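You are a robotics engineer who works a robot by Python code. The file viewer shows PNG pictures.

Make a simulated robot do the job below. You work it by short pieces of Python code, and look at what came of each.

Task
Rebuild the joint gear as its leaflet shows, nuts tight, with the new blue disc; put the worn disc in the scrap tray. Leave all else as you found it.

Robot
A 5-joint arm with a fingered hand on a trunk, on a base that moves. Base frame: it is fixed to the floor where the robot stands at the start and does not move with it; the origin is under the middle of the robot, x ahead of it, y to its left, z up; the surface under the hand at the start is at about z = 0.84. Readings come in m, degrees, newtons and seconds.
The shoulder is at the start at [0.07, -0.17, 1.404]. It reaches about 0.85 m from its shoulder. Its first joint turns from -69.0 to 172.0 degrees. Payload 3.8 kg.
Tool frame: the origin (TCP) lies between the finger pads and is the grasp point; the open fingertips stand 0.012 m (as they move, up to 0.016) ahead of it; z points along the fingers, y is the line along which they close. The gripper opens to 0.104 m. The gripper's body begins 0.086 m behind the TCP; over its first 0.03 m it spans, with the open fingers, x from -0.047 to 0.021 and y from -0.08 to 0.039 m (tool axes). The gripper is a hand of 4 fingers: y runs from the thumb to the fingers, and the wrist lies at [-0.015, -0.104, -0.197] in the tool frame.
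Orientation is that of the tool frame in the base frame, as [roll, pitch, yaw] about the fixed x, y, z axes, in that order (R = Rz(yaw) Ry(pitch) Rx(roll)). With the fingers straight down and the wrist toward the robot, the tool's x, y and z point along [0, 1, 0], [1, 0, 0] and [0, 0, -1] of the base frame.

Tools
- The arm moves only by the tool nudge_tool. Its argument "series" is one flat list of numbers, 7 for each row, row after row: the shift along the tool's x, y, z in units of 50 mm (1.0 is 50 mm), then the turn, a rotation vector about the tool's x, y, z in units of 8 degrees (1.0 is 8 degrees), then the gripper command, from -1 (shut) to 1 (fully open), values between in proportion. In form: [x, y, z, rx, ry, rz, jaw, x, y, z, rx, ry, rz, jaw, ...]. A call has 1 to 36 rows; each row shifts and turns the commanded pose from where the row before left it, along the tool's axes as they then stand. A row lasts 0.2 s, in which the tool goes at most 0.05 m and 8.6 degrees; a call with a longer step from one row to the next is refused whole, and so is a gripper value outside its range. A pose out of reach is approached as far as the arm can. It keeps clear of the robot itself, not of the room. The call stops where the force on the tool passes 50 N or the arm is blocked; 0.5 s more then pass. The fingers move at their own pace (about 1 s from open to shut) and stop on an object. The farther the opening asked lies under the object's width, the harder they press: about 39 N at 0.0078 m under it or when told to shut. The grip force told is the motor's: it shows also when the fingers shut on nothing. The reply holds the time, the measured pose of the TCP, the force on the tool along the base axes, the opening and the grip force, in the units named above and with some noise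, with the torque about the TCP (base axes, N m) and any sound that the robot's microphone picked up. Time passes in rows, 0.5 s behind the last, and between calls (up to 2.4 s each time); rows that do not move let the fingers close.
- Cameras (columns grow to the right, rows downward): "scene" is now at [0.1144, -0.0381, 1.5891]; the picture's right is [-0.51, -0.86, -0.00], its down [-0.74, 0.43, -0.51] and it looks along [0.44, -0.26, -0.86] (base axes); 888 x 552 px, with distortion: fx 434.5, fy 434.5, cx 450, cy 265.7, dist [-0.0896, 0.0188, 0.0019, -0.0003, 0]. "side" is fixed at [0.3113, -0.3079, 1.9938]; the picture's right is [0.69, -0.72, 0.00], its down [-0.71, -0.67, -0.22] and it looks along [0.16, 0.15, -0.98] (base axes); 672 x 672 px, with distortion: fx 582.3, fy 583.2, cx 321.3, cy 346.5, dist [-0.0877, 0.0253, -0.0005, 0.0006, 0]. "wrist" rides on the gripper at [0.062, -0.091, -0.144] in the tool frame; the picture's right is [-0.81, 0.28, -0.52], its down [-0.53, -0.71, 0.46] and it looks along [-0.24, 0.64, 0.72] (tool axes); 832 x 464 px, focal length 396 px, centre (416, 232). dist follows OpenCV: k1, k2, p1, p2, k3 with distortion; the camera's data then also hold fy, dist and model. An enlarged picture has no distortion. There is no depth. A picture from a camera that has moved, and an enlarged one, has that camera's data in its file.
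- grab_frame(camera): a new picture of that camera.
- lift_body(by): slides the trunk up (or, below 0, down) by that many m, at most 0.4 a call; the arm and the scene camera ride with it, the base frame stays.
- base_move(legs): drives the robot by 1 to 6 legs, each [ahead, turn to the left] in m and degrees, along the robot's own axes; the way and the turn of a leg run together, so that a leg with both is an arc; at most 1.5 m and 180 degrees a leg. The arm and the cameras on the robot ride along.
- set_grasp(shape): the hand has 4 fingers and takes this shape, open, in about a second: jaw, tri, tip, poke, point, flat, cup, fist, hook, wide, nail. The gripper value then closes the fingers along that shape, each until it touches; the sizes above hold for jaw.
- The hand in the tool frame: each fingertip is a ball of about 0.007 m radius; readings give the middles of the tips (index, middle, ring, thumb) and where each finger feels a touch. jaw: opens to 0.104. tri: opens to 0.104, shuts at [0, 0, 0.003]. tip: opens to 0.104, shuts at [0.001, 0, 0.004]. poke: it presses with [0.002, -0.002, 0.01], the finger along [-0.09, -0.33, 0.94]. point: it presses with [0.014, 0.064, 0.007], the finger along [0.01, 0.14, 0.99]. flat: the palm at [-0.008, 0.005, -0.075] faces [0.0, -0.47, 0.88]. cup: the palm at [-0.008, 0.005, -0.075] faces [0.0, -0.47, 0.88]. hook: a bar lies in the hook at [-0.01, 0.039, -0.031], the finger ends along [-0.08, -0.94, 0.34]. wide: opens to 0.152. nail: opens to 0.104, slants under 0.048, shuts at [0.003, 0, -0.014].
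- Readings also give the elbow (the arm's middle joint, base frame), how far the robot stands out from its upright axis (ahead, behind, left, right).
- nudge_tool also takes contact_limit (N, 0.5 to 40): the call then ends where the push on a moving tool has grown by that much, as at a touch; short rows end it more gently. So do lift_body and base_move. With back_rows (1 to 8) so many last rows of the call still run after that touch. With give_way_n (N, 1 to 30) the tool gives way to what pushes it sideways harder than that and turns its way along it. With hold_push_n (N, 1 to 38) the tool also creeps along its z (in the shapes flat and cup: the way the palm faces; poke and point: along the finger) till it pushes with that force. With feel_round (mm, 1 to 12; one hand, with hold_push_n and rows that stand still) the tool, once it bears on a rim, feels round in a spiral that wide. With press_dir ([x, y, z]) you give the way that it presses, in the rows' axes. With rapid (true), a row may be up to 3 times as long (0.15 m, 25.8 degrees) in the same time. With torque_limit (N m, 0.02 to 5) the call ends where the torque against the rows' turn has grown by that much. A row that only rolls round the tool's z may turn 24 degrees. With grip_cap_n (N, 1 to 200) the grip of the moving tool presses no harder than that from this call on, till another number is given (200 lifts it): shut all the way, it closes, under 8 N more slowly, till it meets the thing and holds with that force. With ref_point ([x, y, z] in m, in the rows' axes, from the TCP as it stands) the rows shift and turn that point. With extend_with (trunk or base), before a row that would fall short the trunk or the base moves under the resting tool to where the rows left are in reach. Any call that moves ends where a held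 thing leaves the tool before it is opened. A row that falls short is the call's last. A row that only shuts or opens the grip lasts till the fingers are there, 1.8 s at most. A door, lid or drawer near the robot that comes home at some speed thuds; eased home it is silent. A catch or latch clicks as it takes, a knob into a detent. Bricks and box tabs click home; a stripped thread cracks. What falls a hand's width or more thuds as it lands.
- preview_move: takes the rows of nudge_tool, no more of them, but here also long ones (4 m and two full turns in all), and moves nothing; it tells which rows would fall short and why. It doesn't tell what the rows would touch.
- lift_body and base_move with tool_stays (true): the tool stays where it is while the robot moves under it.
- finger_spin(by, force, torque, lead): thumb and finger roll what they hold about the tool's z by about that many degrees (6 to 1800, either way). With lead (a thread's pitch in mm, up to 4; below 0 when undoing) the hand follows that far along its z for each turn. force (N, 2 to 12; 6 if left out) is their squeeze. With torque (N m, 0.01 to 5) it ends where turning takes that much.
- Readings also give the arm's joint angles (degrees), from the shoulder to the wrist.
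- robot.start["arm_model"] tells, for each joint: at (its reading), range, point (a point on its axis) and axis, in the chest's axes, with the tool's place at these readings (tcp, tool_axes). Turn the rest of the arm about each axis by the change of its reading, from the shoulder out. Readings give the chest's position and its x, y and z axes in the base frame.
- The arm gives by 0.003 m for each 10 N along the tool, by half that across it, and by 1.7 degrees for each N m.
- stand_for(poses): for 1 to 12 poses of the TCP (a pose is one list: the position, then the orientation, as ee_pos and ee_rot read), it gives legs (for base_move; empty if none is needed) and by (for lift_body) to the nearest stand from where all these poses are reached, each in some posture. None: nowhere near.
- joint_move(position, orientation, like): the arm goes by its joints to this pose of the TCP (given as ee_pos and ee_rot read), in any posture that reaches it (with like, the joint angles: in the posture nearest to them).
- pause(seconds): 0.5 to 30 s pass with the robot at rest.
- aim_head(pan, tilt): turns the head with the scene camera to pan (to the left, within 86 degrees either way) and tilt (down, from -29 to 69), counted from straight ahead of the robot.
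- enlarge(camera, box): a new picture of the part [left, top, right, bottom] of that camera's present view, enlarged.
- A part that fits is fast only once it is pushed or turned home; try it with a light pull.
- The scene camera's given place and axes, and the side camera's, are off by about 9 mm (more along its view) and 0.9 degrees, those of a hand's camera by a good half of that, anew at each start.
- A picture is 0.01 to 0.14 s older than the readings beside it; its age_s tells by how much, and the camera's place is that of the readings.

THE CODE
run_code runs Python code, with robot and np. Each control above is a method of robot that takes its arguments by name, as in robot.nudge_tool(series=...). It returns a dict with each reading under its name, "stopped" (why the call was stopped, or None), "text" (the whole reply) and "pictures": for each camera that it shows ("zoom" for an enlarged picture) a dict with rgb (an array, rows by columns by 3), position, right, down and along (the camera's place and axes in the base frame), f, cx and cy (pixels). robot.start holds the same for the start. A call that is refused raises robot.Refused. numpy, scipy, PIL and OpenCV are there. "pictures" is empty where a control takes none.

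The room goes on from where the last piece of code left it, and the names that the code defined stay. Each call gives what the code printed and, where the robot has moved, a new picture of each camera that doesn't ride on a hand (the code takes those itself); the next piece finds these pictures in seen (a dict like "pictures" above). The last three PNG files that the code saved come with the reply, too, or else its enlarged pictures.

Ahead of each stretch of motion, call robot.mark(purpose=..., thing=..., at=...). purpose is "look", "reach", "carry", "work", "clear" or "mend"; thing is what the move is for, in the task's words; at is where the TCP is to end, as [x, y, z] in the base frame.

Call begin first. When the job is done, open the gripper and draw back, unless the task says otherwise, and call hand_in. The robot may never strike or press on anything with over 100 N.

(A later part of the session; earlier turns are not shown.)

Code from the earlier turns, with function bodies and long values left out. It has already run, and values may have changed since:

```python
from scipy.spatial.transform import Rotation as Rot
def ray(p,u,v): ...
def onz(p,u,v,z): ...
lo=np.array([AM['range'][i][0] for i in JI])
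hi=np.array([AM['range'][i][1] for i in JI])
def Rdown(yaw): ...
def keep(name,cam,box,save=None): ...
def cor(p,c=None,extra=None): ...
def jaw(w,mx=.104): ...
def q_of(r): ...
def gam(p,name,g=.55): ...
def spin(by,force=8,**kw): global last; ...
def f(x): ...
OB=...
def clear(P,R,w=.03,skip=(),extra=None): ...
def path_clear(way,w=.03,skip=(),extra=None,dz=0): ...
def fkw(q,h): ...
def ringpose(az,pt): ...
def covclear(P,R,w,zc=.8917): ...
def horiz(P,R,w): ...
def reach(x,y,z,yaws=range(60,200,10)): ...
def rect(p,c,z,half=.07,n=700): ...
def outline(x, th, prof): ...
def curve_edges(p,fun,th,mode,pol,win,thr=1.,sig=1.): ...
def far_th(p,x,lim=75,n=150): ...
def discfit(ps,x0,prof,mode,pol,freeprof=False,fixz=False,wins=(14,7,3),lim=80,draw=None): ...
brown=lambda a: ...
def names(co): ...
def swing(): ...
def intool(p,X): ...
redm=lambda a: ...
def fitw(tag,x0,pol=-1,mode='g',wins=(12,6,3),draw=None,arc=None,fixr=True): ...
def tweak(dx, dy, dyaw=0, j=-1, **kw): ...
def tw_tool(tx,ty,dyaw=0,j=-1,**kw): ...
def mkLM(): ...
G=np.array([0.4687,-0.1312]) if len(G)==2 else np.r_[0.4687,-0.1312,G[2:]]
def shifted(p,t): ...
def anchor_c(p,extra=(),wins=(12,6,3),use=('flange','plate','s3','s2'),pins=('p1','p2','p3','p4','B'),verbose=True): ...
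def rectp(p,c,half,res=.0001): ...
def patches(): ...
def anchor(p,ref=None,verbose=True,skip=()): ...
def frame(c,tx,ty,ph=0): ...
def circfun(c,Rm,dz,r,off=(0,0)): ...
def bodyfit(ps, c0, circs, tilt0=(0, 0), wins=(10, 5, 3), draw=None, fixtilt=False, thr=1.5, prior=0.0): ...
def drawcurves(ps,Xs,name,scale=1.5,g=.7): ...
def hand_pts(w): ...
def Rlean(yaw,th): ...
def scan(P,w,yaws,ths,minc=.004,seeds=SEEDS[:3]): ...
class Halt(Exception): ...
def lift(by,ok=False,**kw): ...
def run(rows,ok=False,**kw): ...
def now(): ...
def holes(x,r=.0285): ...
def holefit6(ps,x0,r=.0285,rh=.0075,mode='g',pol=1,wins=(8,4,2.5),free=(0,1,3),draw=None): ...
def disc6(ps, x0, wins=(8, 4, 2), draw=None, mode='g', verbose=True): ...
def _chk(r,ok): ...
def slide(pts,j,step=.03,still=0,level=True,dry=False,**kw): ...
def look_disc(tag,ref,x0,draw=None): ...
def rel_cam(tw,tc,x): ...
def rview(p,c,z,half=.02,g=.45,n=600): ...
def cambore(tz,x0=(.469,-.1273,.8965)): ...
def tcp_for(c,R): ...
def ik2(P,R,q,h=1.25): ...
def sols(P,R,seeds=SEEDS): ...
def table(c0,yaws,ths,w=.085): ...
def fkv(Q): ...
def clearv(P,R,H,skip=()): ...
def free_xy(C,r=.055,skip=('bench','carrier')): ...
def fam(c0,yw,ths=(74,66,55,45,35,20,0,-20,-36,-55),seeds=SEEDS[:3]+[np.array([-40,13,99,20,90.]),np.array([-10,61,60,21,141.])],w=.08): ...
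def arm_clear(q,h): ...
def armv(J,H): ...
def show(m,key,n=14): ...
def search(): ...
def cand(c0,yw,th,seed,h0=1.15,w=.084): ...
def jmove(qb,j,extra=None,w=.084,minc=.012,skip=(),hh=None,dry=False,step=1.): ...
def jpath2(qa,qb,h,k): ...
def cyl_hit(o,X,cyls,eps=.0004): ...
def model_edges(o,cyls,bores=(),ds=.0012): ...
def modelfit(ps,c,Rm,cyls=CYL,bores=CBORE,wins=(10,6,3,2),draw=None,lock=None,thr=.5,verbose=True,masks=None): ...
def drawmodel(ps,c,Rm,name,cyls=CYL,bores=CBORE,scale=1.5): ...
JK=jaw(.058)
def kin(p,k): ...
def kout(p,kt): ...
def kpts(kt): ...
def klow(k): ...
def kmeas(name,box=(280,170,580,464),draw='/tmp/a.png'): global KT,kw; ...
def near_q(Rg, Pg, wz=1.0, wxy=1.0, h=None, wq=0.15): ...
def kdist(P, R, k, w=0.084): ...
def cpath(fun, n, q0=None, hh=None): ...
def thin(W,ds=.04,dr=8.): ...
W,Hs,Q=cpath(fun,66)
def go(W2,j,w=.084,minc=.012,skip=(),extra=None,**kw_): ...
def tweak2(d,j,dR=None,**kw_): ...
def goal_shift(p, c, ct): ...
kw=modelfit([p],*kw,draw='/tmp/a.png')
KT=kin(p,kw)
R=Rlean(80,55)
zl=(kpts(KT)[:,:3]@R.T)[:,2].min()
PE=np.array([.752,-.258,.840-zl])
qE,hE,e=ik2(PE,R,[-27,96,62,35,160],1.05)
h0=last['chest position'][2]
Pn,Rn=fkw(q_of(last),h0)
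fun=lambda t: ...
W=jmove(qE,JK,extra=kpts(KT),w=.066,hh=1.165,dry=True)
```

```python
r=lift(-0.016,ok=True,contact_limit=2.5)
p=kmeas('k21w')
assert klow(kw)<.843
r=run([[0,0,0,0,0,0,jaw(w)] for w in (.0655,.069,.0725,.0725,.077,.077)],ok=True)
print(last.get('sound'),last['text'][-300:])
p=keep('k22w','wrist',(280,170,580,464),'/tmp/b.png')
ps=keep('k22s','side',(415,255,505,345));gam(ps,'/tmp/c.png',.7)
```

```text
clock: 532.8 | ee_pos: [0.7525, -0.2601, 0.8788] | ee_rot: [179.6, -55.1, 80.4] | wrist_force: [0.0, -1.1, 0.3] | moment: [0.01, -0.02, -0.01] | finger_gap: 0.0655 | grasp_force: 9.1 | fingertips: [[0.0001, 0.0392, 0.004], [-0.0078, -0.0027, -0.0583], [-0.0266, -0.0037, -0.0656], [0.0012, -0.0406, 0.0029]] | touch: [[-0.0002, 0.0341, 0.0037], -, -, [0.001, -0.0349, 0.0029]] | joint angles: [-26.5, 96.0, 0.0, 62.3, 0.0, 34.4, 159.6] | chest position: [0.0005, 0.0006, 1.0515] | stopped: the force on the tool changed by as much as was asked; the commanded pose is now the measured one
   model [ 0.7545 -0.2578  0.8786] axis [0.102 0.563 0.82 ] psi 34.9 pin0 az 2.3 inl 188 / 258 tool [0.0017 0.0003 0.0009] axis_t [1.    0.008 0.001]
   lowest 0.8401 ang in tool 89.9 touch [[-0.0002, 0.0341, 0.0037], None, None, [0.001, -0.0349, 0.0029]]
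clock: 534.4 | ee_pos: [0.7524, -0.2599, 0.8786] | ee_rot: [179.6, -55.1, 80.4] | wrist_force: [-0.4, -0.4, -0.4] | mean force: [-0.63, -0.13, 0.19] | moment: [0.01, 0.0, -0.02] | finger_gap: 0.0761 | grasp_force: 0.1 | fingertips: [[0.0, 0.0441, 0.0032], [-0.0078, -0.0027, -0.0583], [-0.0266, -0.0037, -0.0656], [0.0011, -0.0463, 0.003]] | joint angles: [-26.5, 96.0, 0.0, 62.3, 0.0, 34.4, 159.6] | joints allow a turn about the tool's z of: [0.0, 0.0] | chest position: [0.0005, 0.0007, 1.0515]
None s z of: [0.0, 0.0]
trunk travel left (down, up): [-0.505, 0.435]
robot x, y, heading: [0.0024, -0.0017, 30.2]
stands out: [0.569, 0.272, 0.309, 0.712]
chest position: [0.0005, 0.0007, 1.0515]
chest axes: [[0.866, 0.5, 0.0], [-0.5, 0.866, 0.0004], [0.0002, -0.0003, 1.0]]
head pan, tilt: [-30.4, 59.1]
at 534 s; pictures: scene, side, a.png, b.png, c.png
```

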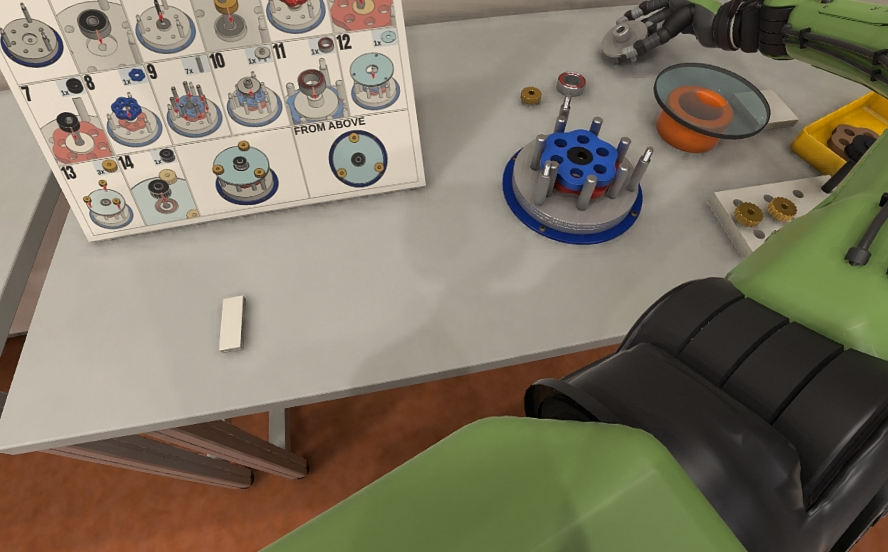

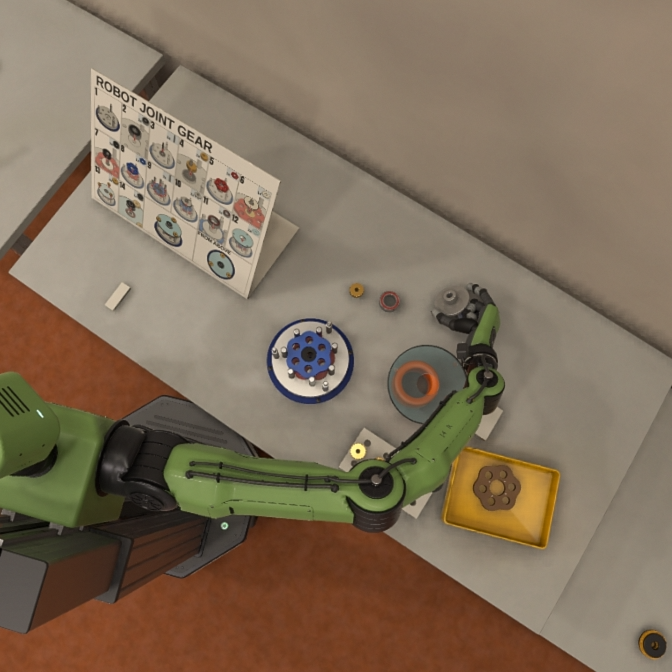

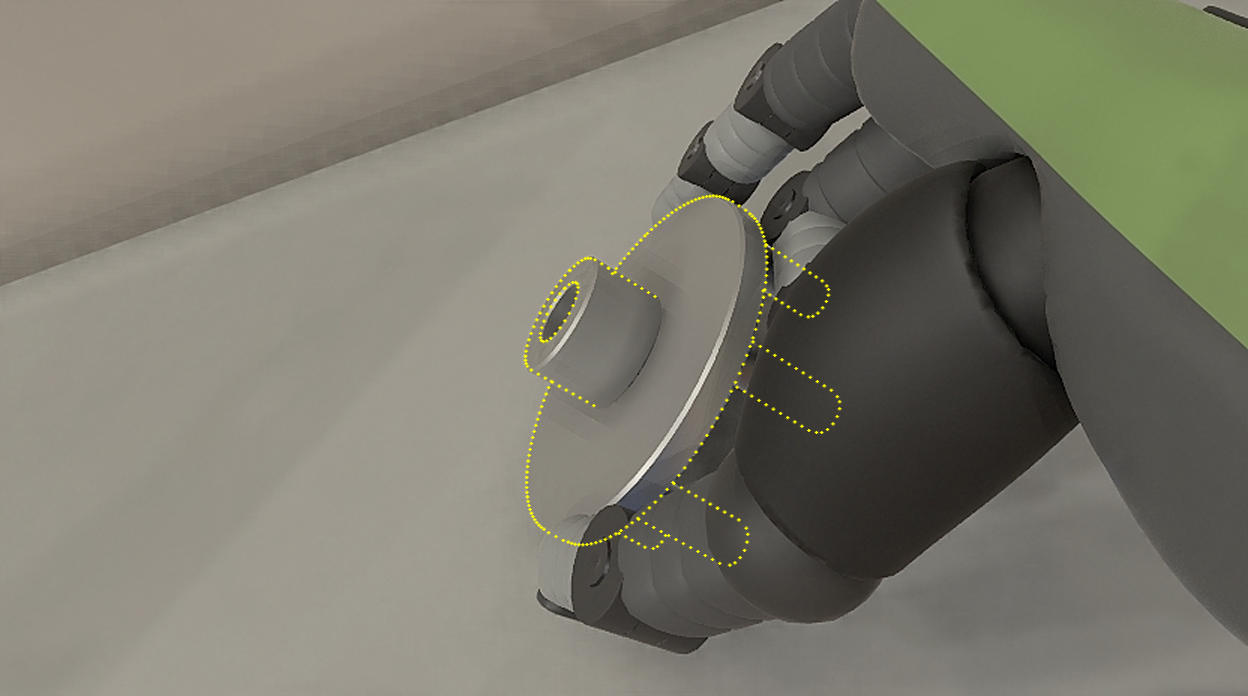

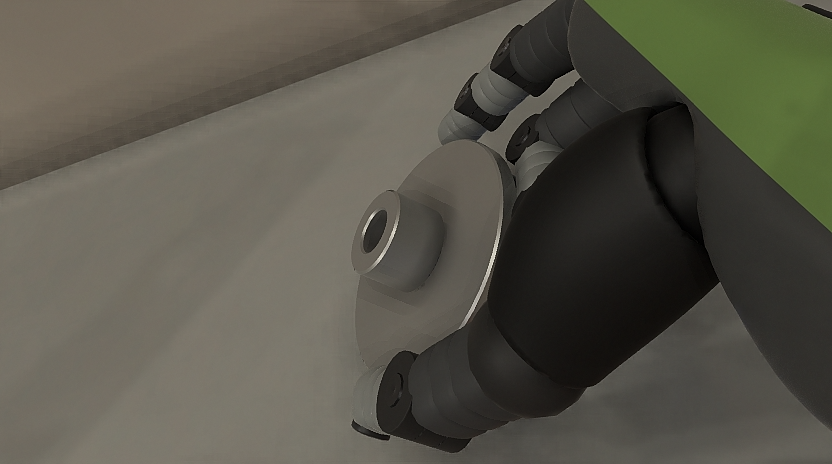

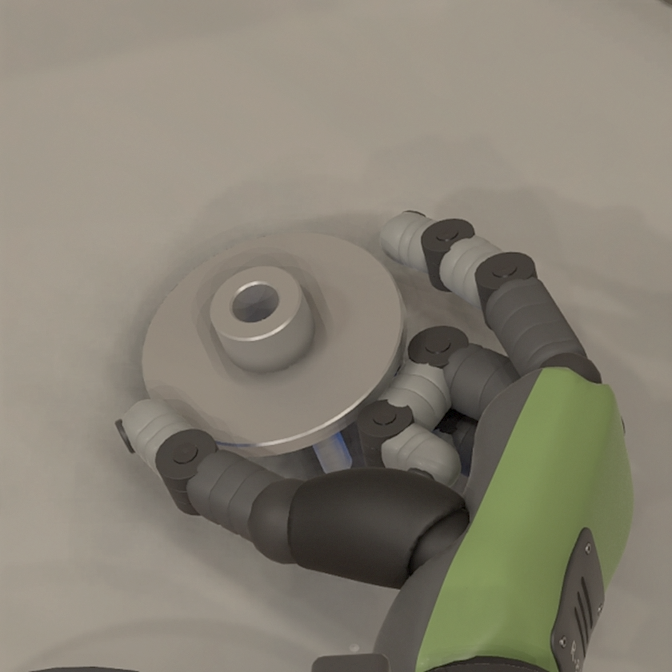

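```python
best=None
piv=kw[0]+kw[1]@np.array([.031,0,-.025]) 
X=kpts(kw)[:,:3];piv=X[X[:,2].argmin()]
for a in (6,10,14,18):
    Rr=Rot.from_rotvec(np.cross(kw[1][:,2],[0,0,1])/np.linalg.norm(np.cross(kw[1][:,2],[0,0,1]))*np.radians(a)).as_matrix()
    k=modelfit([p],piv+Rr@(kw[0]-piv),Rr@kw[1],wins=(14,8,4,2))
    if a==10: k10=k
kw=k10;drawmodel([p,ps],*kw,'/tmp/a.png',scale=1.2);KT=kin(p,kw);print(kpts(KT)[-6:,:3].round(4),kpts(kw)[-6:,:3].round(4))
```

```text
model [ 0.7523 -0.2612  0.8799] axis [0.134 0.537 0.833] psi 33.6 pin0 az 0.3 inl 72 / 149 tool [ 0.0008 -0.0013 -0.0031] axis_t [ 0.999  0.044 -0.023]
   model [ 0.7486 -0.2646  0.8835] axis [0.039 0.48  0.876] psi 28.8 pin0 az 8.3 inl 67 / 124 tool [ 0.0014 -0.0044 -0.0085] axis_t [ 0.993 -0.039 -0.107]
   model [ 0.7559 -0.2654  0.8726] axis [-0.113  0.43   0.896] psi 26.4 pin0 az -3.2 inl 60 / 109 tool [-0.0073  0.0029 -0.0018] axis_t [ 0.967 -0.181 -0.181]
   model [ 0.7582 -0.2641  0.8644] axis [0.069 0.287 0.955] psi 17.2 pin0 az 9.4 inl 51 / 83 tool [-0.013   0.0049  0.0042] axis_t [ 0.952  0.024 -0.305]
[[-0.021   0.0271  0.0048]
 [-0.0197  0.0025  0.0258]
 [-0.0221 -0.028   0.0152]
 [-0.0257 -0.0339 -0.0165]
 [-0.027  -0.0093 -0.0375]
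 [-0.0247  0.0212 -0.0269]] [[ 0.7794 -0.272   0.8576]
 [ 0.7583 -0.25    0.8465]
 [ 0.7265 -0.2547  0.8505]
 [ 0.7158 -0.2813  0.8656]
 [ 0.7369 -0.3032  0.8767]
 [ 0.7687 -0.2986  0.8727]]
at 534 s; pictures: a.png
```

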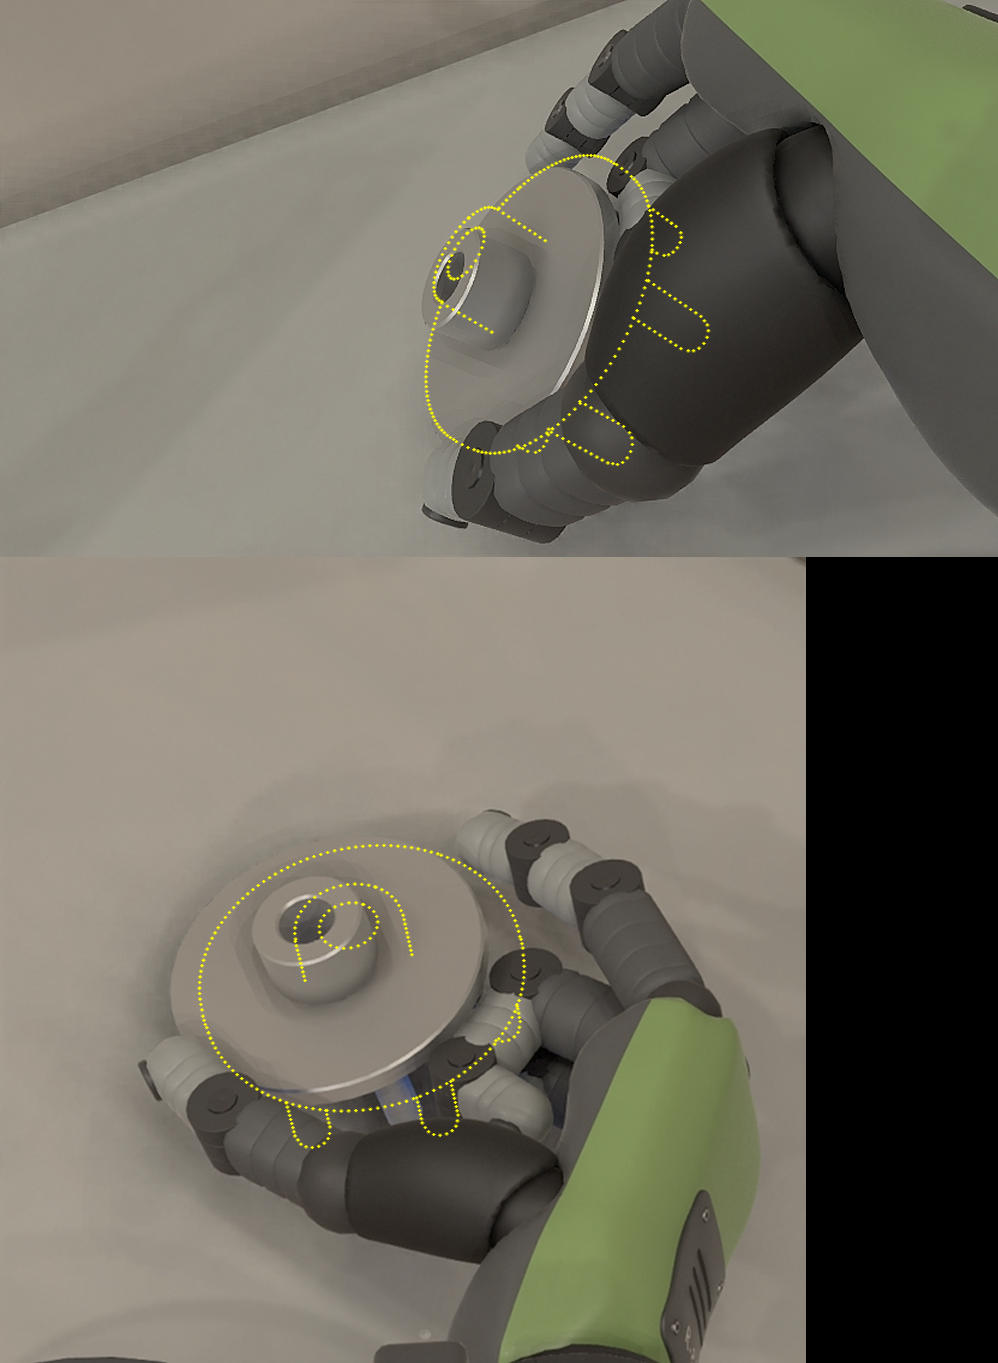

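```python
def tri2(obs):
    Aa=np.zeros((3,3));b=np.zeros(3)
    for pp,u,v in obs:
        o,d=ray(cor(pp),u,v);d=d/np.linalg.norm(d);M=np.eye(3)-np.outer(d,d);Aa+=M;b+=M@o
    return np.linalg.solve(Aa,b)
ht=tri2([(p,375,232),(ps,255,302)]);print(ht)
for az in (60,80,100):
  for psi in (22,30):
    a=np.array([np.sin(np.radians(psi))*np.cos(np.radians(az)),np.sin(np.radians(psi))*np.sin(np.radians(az)),np.cos(np.radians(psi))])
    Rm=Rot.align_vectors([a],[k10[1][:,2]])[0].as_matrix()@k10[1]
    k=modelfit([p,ps],ht-a*.0187,Rm,wins=(14,8,4,2))
    if az==80 and psi==30: kk=k
drawmodel([p,ps],*kk,'/tmp/a.png',scale=1.2)
```

```text
[ 0.7478 -0.2481  0.8922]
   model [ 0.7476 -0.2554  0.871 ] axis [0.118 0.388 0.914] psi 23.9 pin0 az -4.5 inl 156 / 274 tool [-0.0037 -0.007   0.0059] axis_t [ 0.98   0.054 -0.192]
   model [ 0.7424 -0.2568  0.8764] axis [0.325 0.477 0.816] psi 35.3 pin0 az 0.9 inl 161 / 310 tool [-0.0005 -0.0118  0.001 ] axis_t [ 0.97   0.242 -0.034]
   model [ 0.7471 -0.2567  0.8774] axis [-0.023  0.468  0.883] psi 28.0 pin0 az 2.8 inl 186 / 349 tool [ 0.0007 -0.0073  0.0012] axis_t [ 0.987 -0.099 -0.13 ]
   model [ 0.7477 -0.2579  0.876 ] axis [-0.04   0.543  0.839] psi 33.0 pin0 az 4.5 inl 272 / 403 tool [-0.001  -0.0064  0.0011] axis_t [ 0.991 -0.128 -0.047]
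   model [ 0.7507 -0.2557  0.8716] axis [-0.124  0.443  0.888] psi 27.4 pin0 az 6.1 inl 198 / 382 tool [-0.0031 -0.0038  0.0058] axis_t [ 0.967 -0.194 -0.168]
   model [ 0.7483 -0.2579  0.8764] axis [-0.08   0.549  0.832] psi 33.7 pin0 az 17.4 inl 220 / 387 tool [-0.0006 -0.0059  0.0009] axis_t [ 0.985 -0.169 -0.043]
at 534 s; pictures: a.png
```

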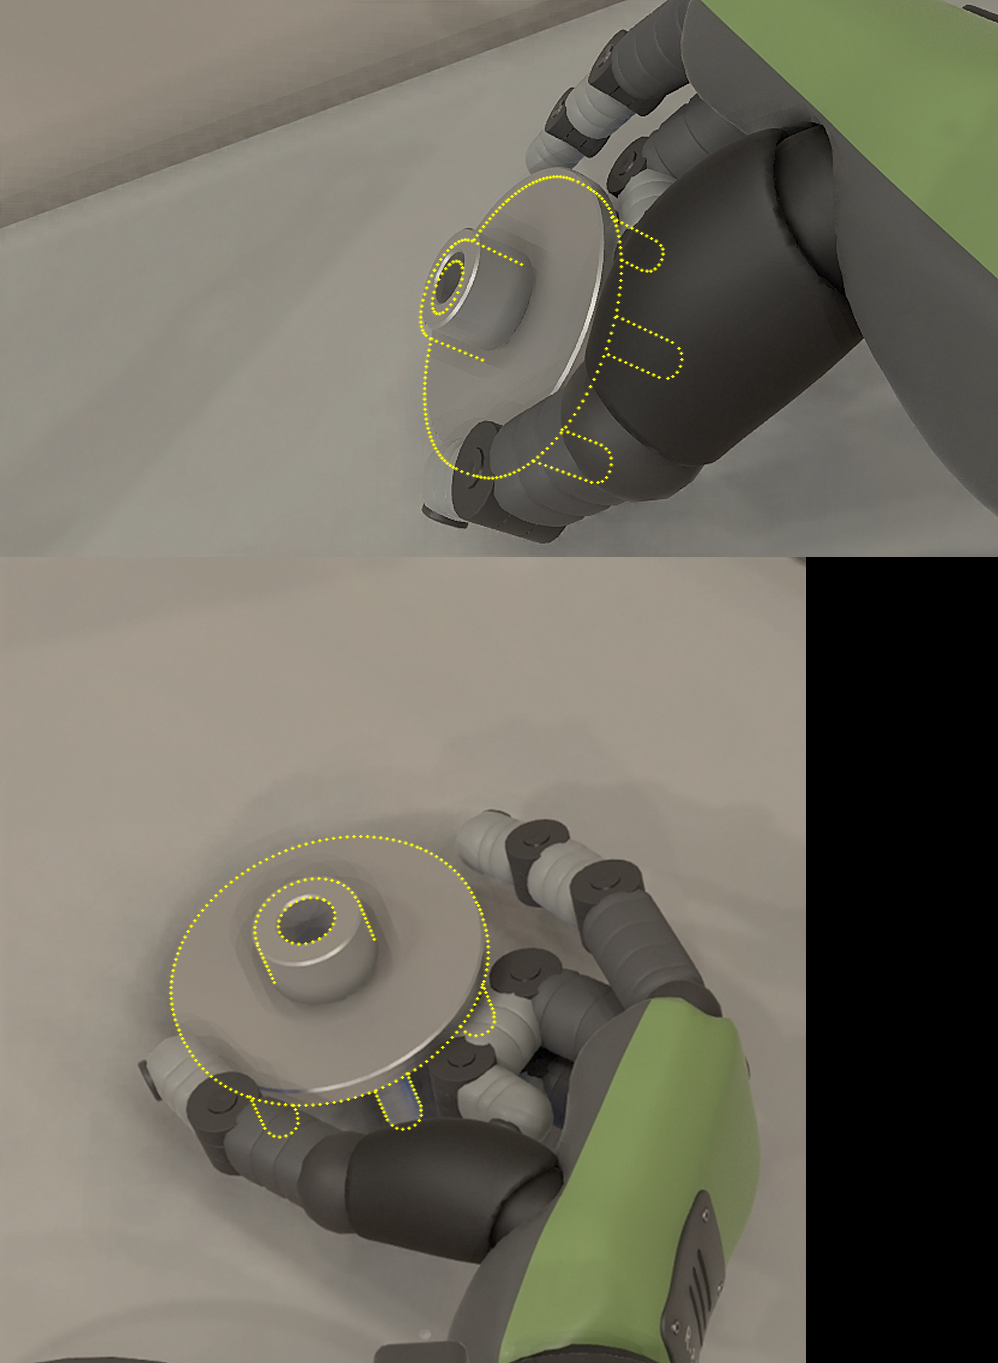

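```python
h0=last['chest position'][2];Pn,Rn=fkw(q_of(last),h0)
for brg,dy,dth in [(255,0,0),(255,0,-3),(255,-4,0),(255,4,0)]:
    d=np.array([np.cos(np.radians(brg)),np.sin(np.radians(brg)),0])*.04
    fun=lambda t:(Pn+d*t,Rot.from_euler('z',dy*t,degrees=True).as_matrix()@Rn@Rot.from_euler('y',dth*t,degrees=True).as_matrix())
    Wc,Hs,Q=cpath(fun,9);W2=[(P+[0,0,h0-h],R) for (P,R),h in zip(Wc,Hs)]
    print(brg,dy,dth,np.array([x[0][2] for x in W2]).round(4),path_clear(W2,.08),min(arm_clear(q,h0) for q in Q))
```

```text
255 0 0 [0.8791 0.8767 0.8745 0.8726 0.8709 0.8694 0.8682 0.8672 0.8665] {'bench': 0.015, 'cover': 0.009} (0.014, 'unit')
255 0 -3 [0.8791 0.8753 0.8718 0.8685 0.8654 0.8625 0.8598 0.8573 0.8551] {'bench': 0.004, 'pad': 0.038, 'cover': 0.006} (0.016, 'unit')
255 -4 0 [0.8791 0.8725 0.8661 0.8601 0.8543 0.8488 0.8435 0.8385 0.8336] {'ring': 0.031, 'tray': 0.021, 'bench': -0.011, 'pad': 0.01, 'cover': -0.02} (-0.01, 'unit')
255 4 0 [0.8791 0.8811 0.8836 0.8867 0.8903 0.8946 0.8996 0.9054 0.9123] {'bench': 0.028, 'cover': 0.015} (0.028, 'cover')
at 534 s; pictures: none, as the robot has not moved
```

```python
brg,dy=255,3.5;d=np.array([np.cos(np.radians(brg)),np.sin(np.radians(brg)),0])*.036
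fun=lambda t:(Pn+d*t,Rot.from_euler('z',dy*t,degrees=True).as_matrix()@Rn)
Wc,Hs,Q=cpath(fun,10);W2=[(P+[0,0,Hs[0]-h],R) for (P,R),h in zip(Wc,Hs)];print(np.array([x[0][2] for x in W2]).round(4))
robot.mark(purpose='mend',thing='carrier (let it down on its pins)',at=W2[-1][0].round(4).tolist())
go(W2,[jaw(.077)]*5+[jaw(.084)]*5,w=.08,ok=True)
print(last.get('sound'))
p=keep('k23w','wrist',(200,150,580,464),'/tmp/b.png')
ps=keep('k23s','side',(415,255,505,345));gam(ps,'/tmp/c.png',.7)
```

```text
[0.8791 0.8806 0.8824 0.8845 0.8869 0.8897 0.8929 0.8966 0.9007 0.9054]
   path 9 {'bench': 0.028, 'cover': 0.015} end [ 0.7428 -0.2936  0.9054]
clock: 536.6 | ee_pos: [0.7438, -0.2945, 0.9053] | ee_rot: [179.7, -55.0, 83.9] | wrist_force: [-0.6, -0.4, 0.3] | moment: [0.02, -0.01, 0.03] | finger_gap: 0.0849 | grasp_force: 0.1 | fingertips: [[0.0004, 0.0498, 0.0034], [-0.0082, -0.0039, -0.0478], [-0.0256, -0.007, -0.0553], [0.0003, -0.05, 0.003]] | joint angles: [-26.3, 97.0, 0.0, 52.4, 0.0, 47.4, 159.0] | joints allow a turn about the tool's z of: [0.0, 0.0] | chest position: [0.0004, 0.0006, 1.0515]
None
at 537 s; pictures: scene, side, b.png, c.png
```

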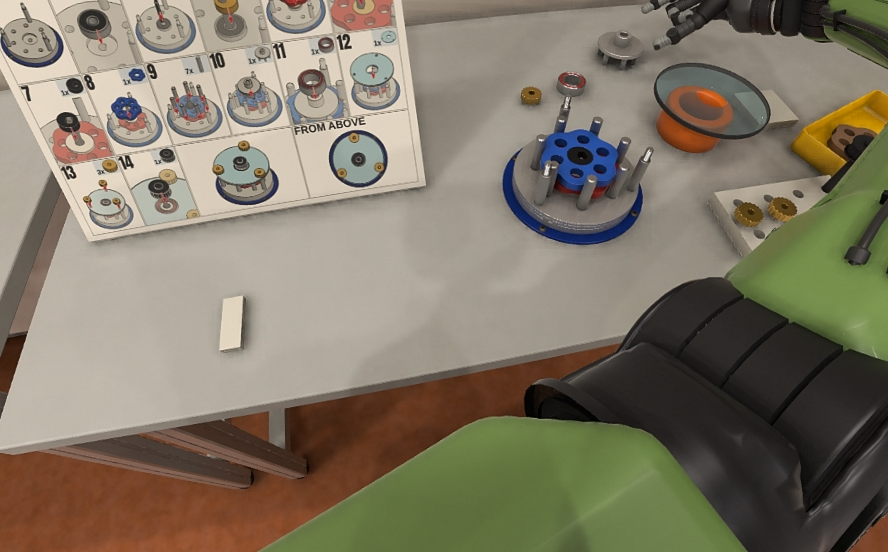

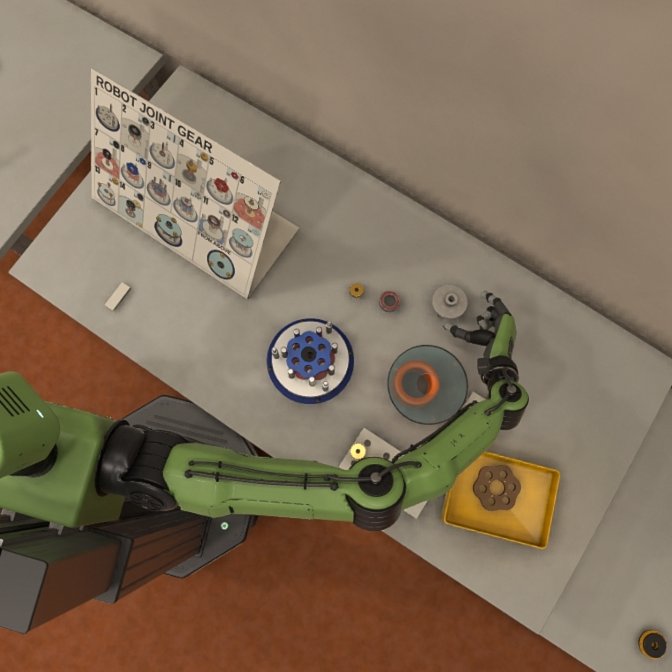

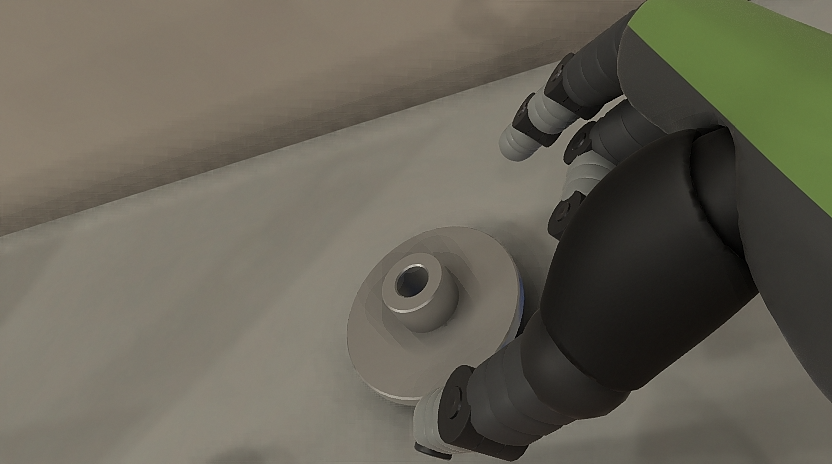

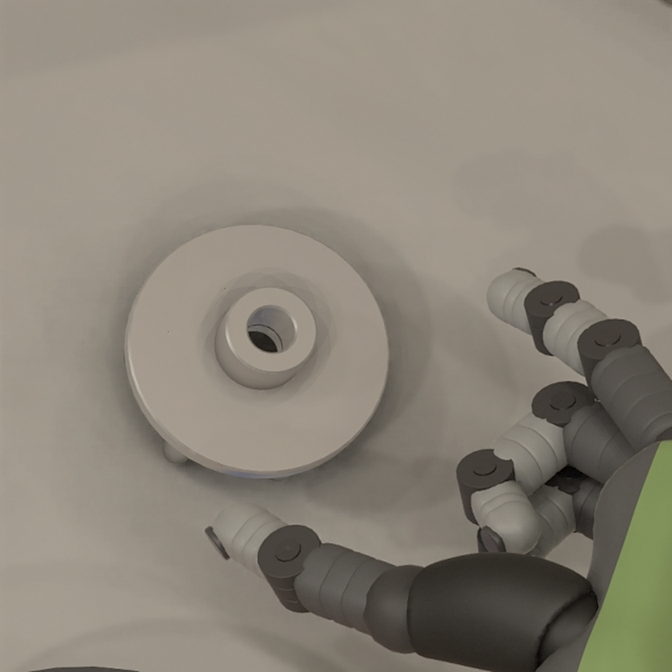

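```python
pc=keep('k23c','scene',(585,15,655,80))
pg=keep('g24s','side',(282,326,338,382));gam(pg,'/tmp/b.png',.6)
pg2=keep('g24c','scene',(525,110,635,200));gam(pg2,'/tmp/c.png',.6)
ht=tri2([(p,412,281),(ps,271,329)]);print(ht)
Rz=lambda a:Rot.from_euler('z',a,degrees=True).as_matrix()
kw=modelfit([ps],[*onz(cor(ps),271,329,0.8837)[:2],.865],Rz(5),wins=(10,6,3),lock=[0,0,1,1,1,0])
for a in (-10,5,20): 
    k=modelfit([pc],kw[0],Rz(a),wins=(14,8,4,2),lock=[0,0,1,1,1,0])
    if a==5: kc=k
drawmodel([pc],*kc,'/tmp/a.png')
```

```text
[ 0.7473 -0.2554  0.8847]
   model [ 0.7472 -0.2554  0.865 ] axis [0. 0. 1.] psi 0.0 pin0 az 3.3 inl 254 / 316 
   model [ 0.7464 -0.2548  0.865 ] axis [-0.  0.  1.] psi 0.0 pin0 az -6.8 inl 196 / 315 
   model [ 0.7466 -0.255   0.865 ] axis [-0.008  0.     1.   ] psi 0.4 pin0 az 3.3 inl 287 / 364 
   model [ 0.7466 -0.2549  0.865 ] axis [-0.007  0.     1.   ] psi 0.4 pin0 az 21.1 inl 227 / 323
at 537 s; pictures: b.png, c.png, a.png
```

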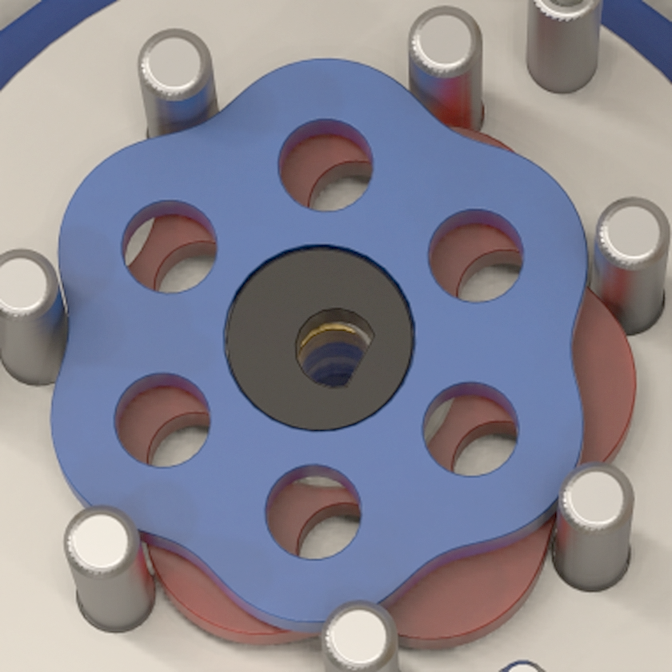

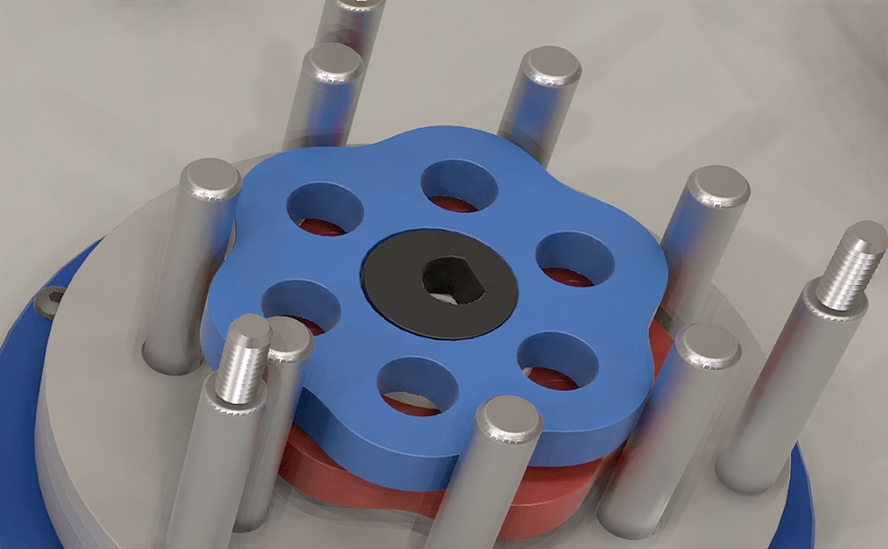

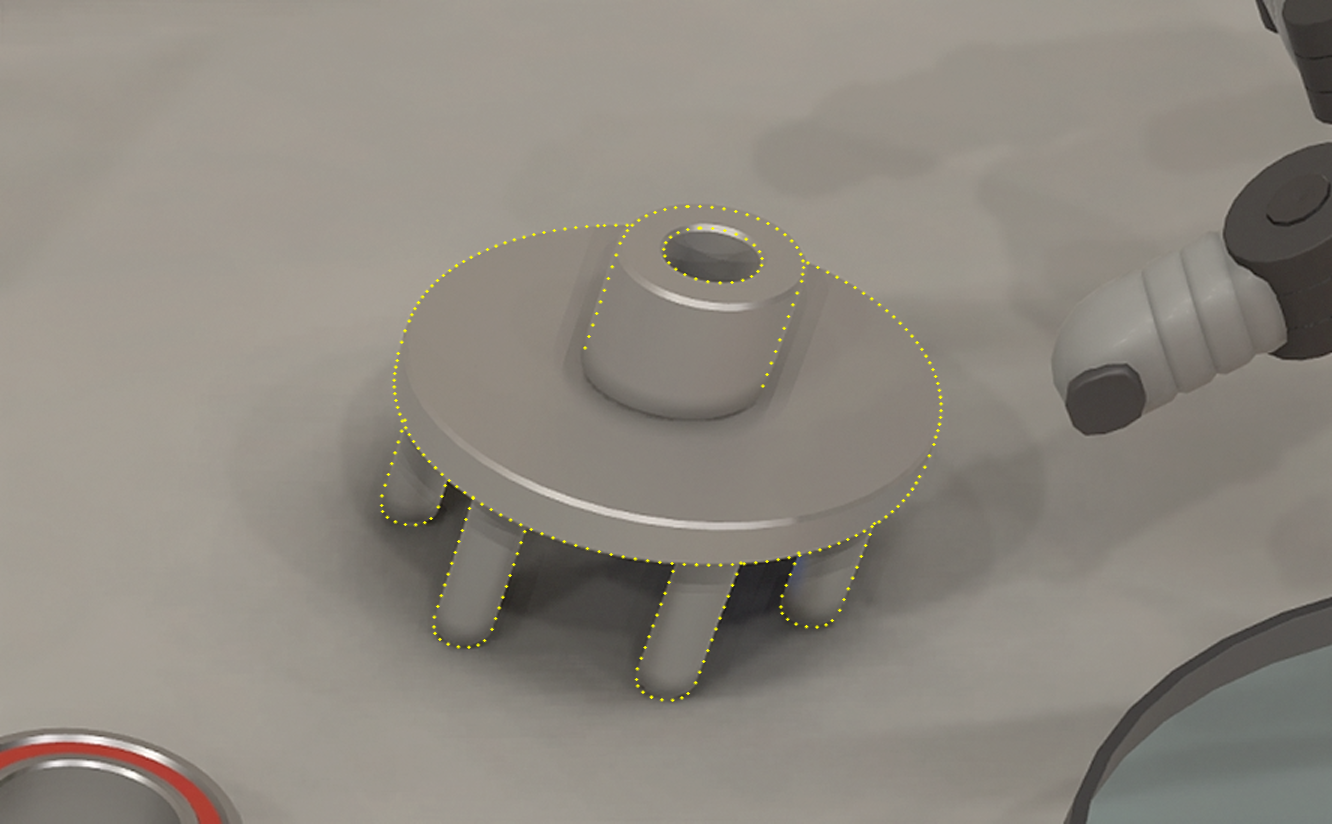

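```python
KC=np.array([0.747,-0.2552,0.865]);kw=(KC.copy(),Rz(3.3))
OB['carrier']=('c',KC[:2],0.036,0.884)
for yaw in (83.6,92.6,143.6,152.6):
    P=np.array([*KC[:2],0.880]);R=Rdown(yaw)
    for q,h in sols(P,R): print(yaw,q.round(1),round(h,3),arm_clear(q,h),{k:round(v,3) for k,v in clear(P,R,.04,skip=('carrier',)).items() if v<.04})
for yaw in (122,131):
    for q,h in sols([*G[:2],.914],Rdown(yaw)): print('G',yaw,q.round(1),round(h,3))
```

```text
143.6 [-45.8 123.7  39.1  67.7 105.7] 0.987 (0.097, 'studC') {'bench': 0.028}
G 122 [-53.   89.9 125.9 -34.7  88.4] 1.332
G 131 [-53.5  90.2 122.2 -25.6  81.5] 1.34
at 537 s; pictures: none, as the robot has not moved
```

```python
qK,hK=sols(np.array([*KC[:2],0.880]),Rdown(143.6))[0]
W=jmove(qK,jaw(.042),dry=True);print(np.array([x[0] for x in W]).round(3),[round(float(kdist(x[0],x[1],kw)),3) for x in W])
```

```text
path 11 {'cover': 0.029, 'carrier': 0.024} arm (0.044, 'unit') zmin 0.905 end [ 0.747  -0.2552  0.945 ]
[[ 0.743 -0.294  0.905]
 [ 0.741 -0.294  0.909]
 [ 0.74  -0.294  0.913]
 [ 0.74  -0.293  0.917]
 [ 0.739 -0.292  0.921]
 [ 0.739 -0.289  0.924]
 [ 0.74  -0.286  0.928]
 [ 0.741 -0.282  0.932]
 [ 0.742 -0.277  0.936]
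 [ 0.743 -0.27   0.939]
 [ 0.745 -0.263  0.942]
 [ 0.747 -0.255  0.945]] [0.036, 0.039, 0.042, 0.045, 0.046, 0.046, 0.047, 0.049, 0.051, 0.054, 0.057, 0.061]
at 537 s; pictures: none, as the robot has not moved
```

```python
robot.mark(purpose='reach',thing='carrier (by its hub)',at=[0.747,-0.2552,0.880])
JO=jaw(.042)
jmove(qK,JO)
lift(-(now()[0][2]-0.900))
p=keep('k24w','wrist',(250,190,550,464));kw=modelfit([p],*kw,draw='/tmp/a.png',wins=(16,10,6,3,2))
```

```text
path 11 {'cover': 0.029, 'carrier': 0.024} arm (0.044, 'unit') zmin 0.905 end [ 0.747  -0.2552  0.945 ]
clock: 539.7 | ee_pos: [0.7464, -0.2562, 0.9436] | ee_rot: [-179.8, -0.1, 143.4] | wrist_force: [0.2, -0.1, -0.1] | moment: [0.04, -0.03, -0.01] | finger_gap: 0.0408 | grasp_force: 0.2 | fingertips: [[0.001, 0.0286, 0.0044], [-0.0092, -0.0031, -0.0479], [-0.0256, -0.007, -0.0553], [-0.0003, -0.0297, 0.0031]] | joint angles: [-46.0, 123.8, 0.0, 39.0, 0.0, 67.8, 105.9] | joints allow a turn about the tool's z of: [0.0, 0.0] | chest position: [0.0005, 0.0006, 1.0515]
clock: 540.9 | ee_pos: [0.7476, -0.2555, 0.9025] | ee_rot: [-179.8, -0.1, 143.4] | wrist_force: [0.1, 0.0, 0.1] | moment: [0.0, 0.0, 0.0] | finger_gap: 0.0408 | grasp_force: 0.2 | fingertips: [[0.001, 0.0286, 0.0044], [-0.0092, -0.0031, -0.0479], [-0.0256, -0.007, -0.0553], [-0.0003, -0.0297, 0.0031]] | joint angles: [-46.0, 123.8, 0.0, 39.3, 0.0, 67.5, 105.9] | chest position: [-0.0007, -0.0009, 1.011]
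   model [ 0.7483 -0.2552  0.8654] axis [-0.004 -0.001  1.   ] psi 0.2 pin0 az 3.2 inl 222 / 283 tool [-0.0005  0.0006  0.0352] axis_t [ 0.005 -0.006 -1.   ]
at 541 s; pictures: scene, side, a.png
```

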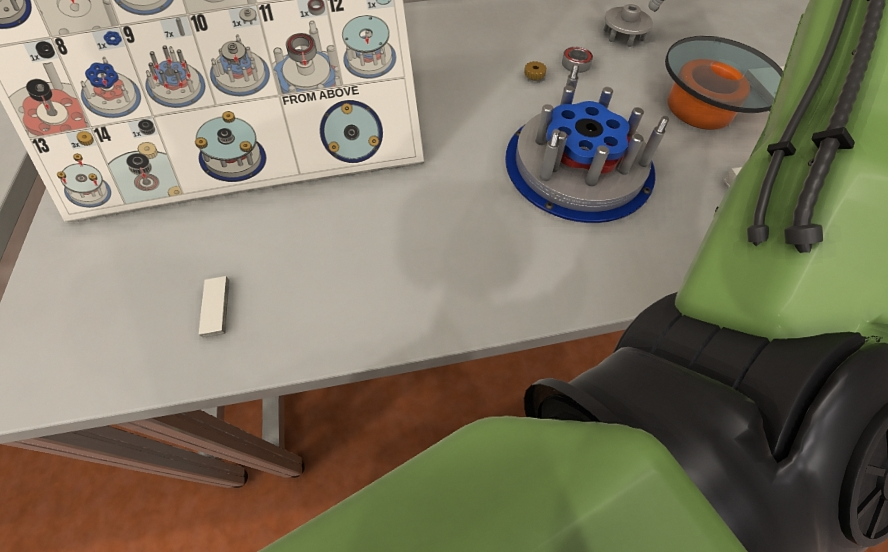

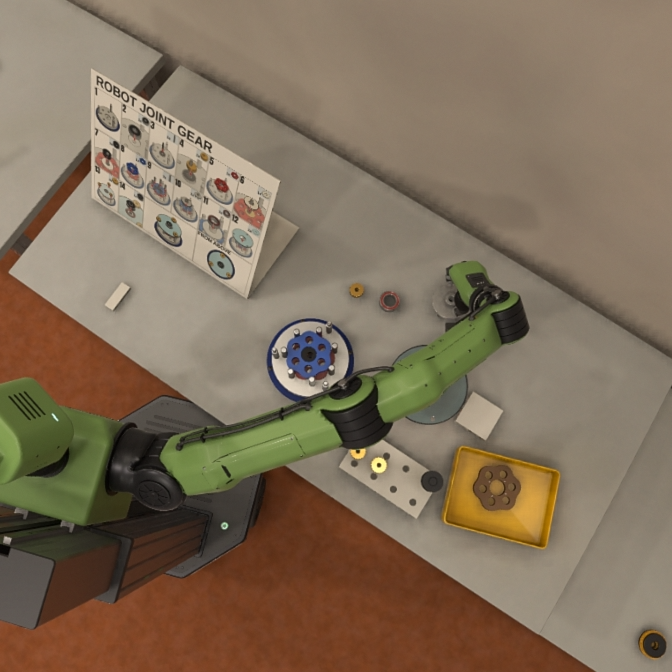

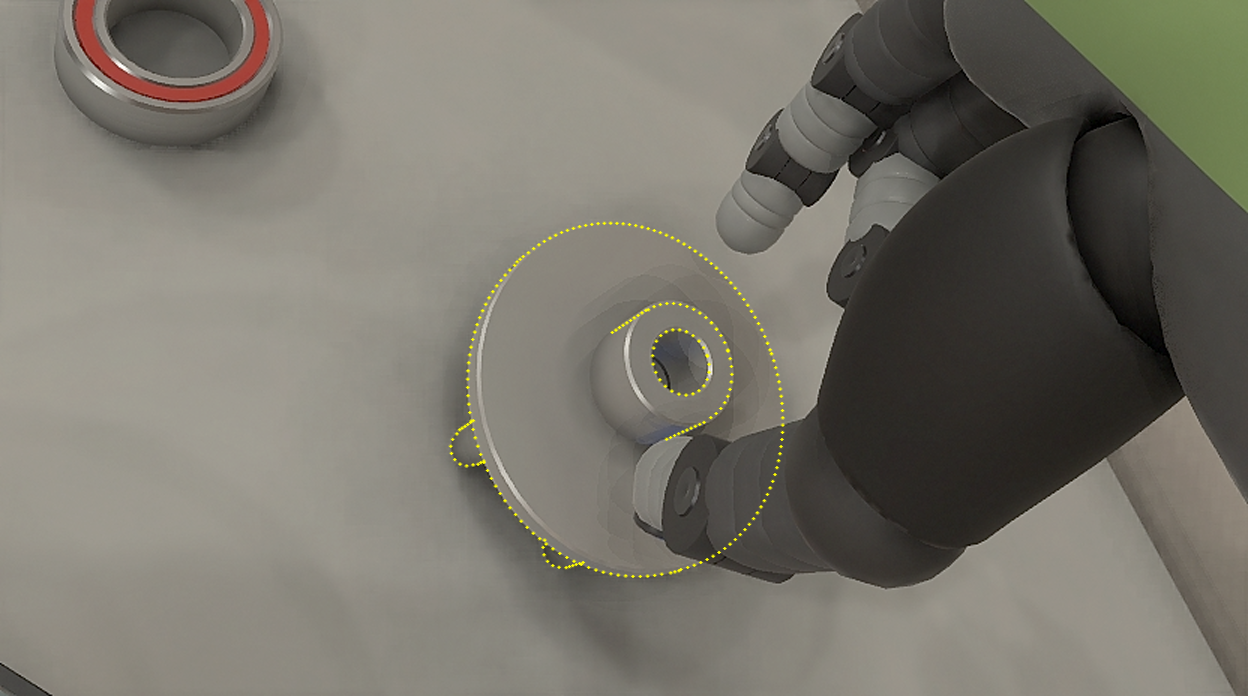

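```python
s=goal_shift(p,kw[0],[0.0005,-.0003,.0152]);print(s)
dz=tweak2(s,JO)
p=keep('k25w','wrist',(250,190,550,464));kw=modelfit([p],*kw,wins=(16,10,6,3,2))
s=goal_shift(p,kw[0],[0.0005,-.0003,.0152]);print(s)
lift(s[2],contact_limit=4)
p=keep('k26w','wrist',(250,190,550,464));kw=modelfit([p],*kw,draw='/tmp/a.png',wins=(16,10,6,3,2))
```

```text
[ 0.0013  0.0001 -0.02  ]
Traceback (most recent call last):
  File "code205", line 2, in <module>
    dz=tweak2(s,JO)
  File "code190", line 3, in tweak2
    q2,h2,e=ik2(P1+[d[0],d[1],0],dR@R1,q,min(h,1.48));assert e<.3
                                                             ^^^^
AssertionError
at 541 s; pictures: none, as the robot has not moved
```

```python
q=q_of(last);h=last['chest position'][2];P1,R1=fkw(q,h)
for dy in (0,-.5,-1,-2,.5):
    q2,h2,e=ik2(P1+[s[0],s[1],0],Rz(dy)@R1,q,h);print(dy,q2.round(1),round(h-h2,4),round(e,2))
```

```text
0 [-45.7 124.7  37.   69.9 106.8] 0.0164 0.71
-0.5 [-46.  124.2  38.3  68.2 106.7] 0.0066 0.0
-1 [-46.4 123.2  41.1  64.9 106.1] -0.0131 0.0
-2 [-46.9 122.3  43.8  61.4 105.8] -0.0326 0.0
0.5 [-45.6 124.7  37.1  70.  106.4] 0.0163 1.52
at 541 s; pictures: none, as the robot has not moved
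```

```python
dz=tweak2(s,JO,dR=Rz(-.8))
p=keep('k25w','wrist',(250,190,550,464));kw=modelfit([p],*kw,wins=(16,10,6,3,2))
s=goal_shift(p,kw[0],[0.0005,-.0003,.0152]);print(s)
assert np.hypot(*s[:2])<.004
lift(s[2],contact_limit=4)
p=keep('k26w','wrist',(250,190,550,464));kw=modelfit([p],*kw,draw='/tmp/a.png',wins=(16,10,6,3,2))
```

```text
tweak2 dz mm -7.32
clock: 541.4 | ee_pos: [0.7497, -0.2555, 0.894] | ee_rot: [-179.8, -0.1, 142.9] | wrist_force: [-0.9, -0.2, 0.0] | moment: [-0.01, -0.04, 0.01] | finger_gap: 0.0408 | grasp_force: 0.0 | fingertips: [[0.001, 0.0286, 0.0044], [-0.0092, -0.0031, -0.0479], [-0.0256, -0.007, -0.0553], [-0.0003, -0.0297, 0.0031]] | joint angles: [-46.3, 123.5, 0.0, 40.3, 0.0, 66.0, 106.0] | joints allow a turn about the tool's z of: [0.0, 0.0] | chest position: [-0.0004, -0.001, 1.011]
   model [ 0.7481 -0.2538  0.8668] axis [-0.003 -0.001  1.   ] psi 0.2 pin0 az 3.2 inl 232 / 288 tool [0.0006 0.0005 0.0273] axis_t [ 0.003 -0.004 -1.   ]
[ 0.0003  0.0007 -0.0121]
clock: 542.6 | ee_pos: [0.7474, -0.2541, 0.8817] | ee_rot: [-179.8, -0.1, 142.9] | wrist_force: [-0.5, 0.2, -0.4] | moment: [0.03, -0.03, 0.01] | finger_gap: 0.0408 | grasp_force: 0.0 | fingertips: [[0.001, 0.0286, 0.0044], [-0.0092, -0.0031, -0.0479], [-0.0256, -0.007, -0.0553], [-0.0003, -0.0297, 0.0031]] | joint angles: [-46.3, 123.4, 0.0, 40.5, 0.0, 65.8, 105.9] | chest position: [0.0002, -0.0001, 1.0004]
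   model [ 0.7476 -0.2547  0.8635] axis [-0.005  0.003  1.   ] psi 0.3 pin0 az 2.9 inl 208 / 276 tool [0.0004 0.0005 0.0166] axis_t [ 0.008 -0.005 -1.   ]
at 543 s; pictures: scene, side, a.png
```

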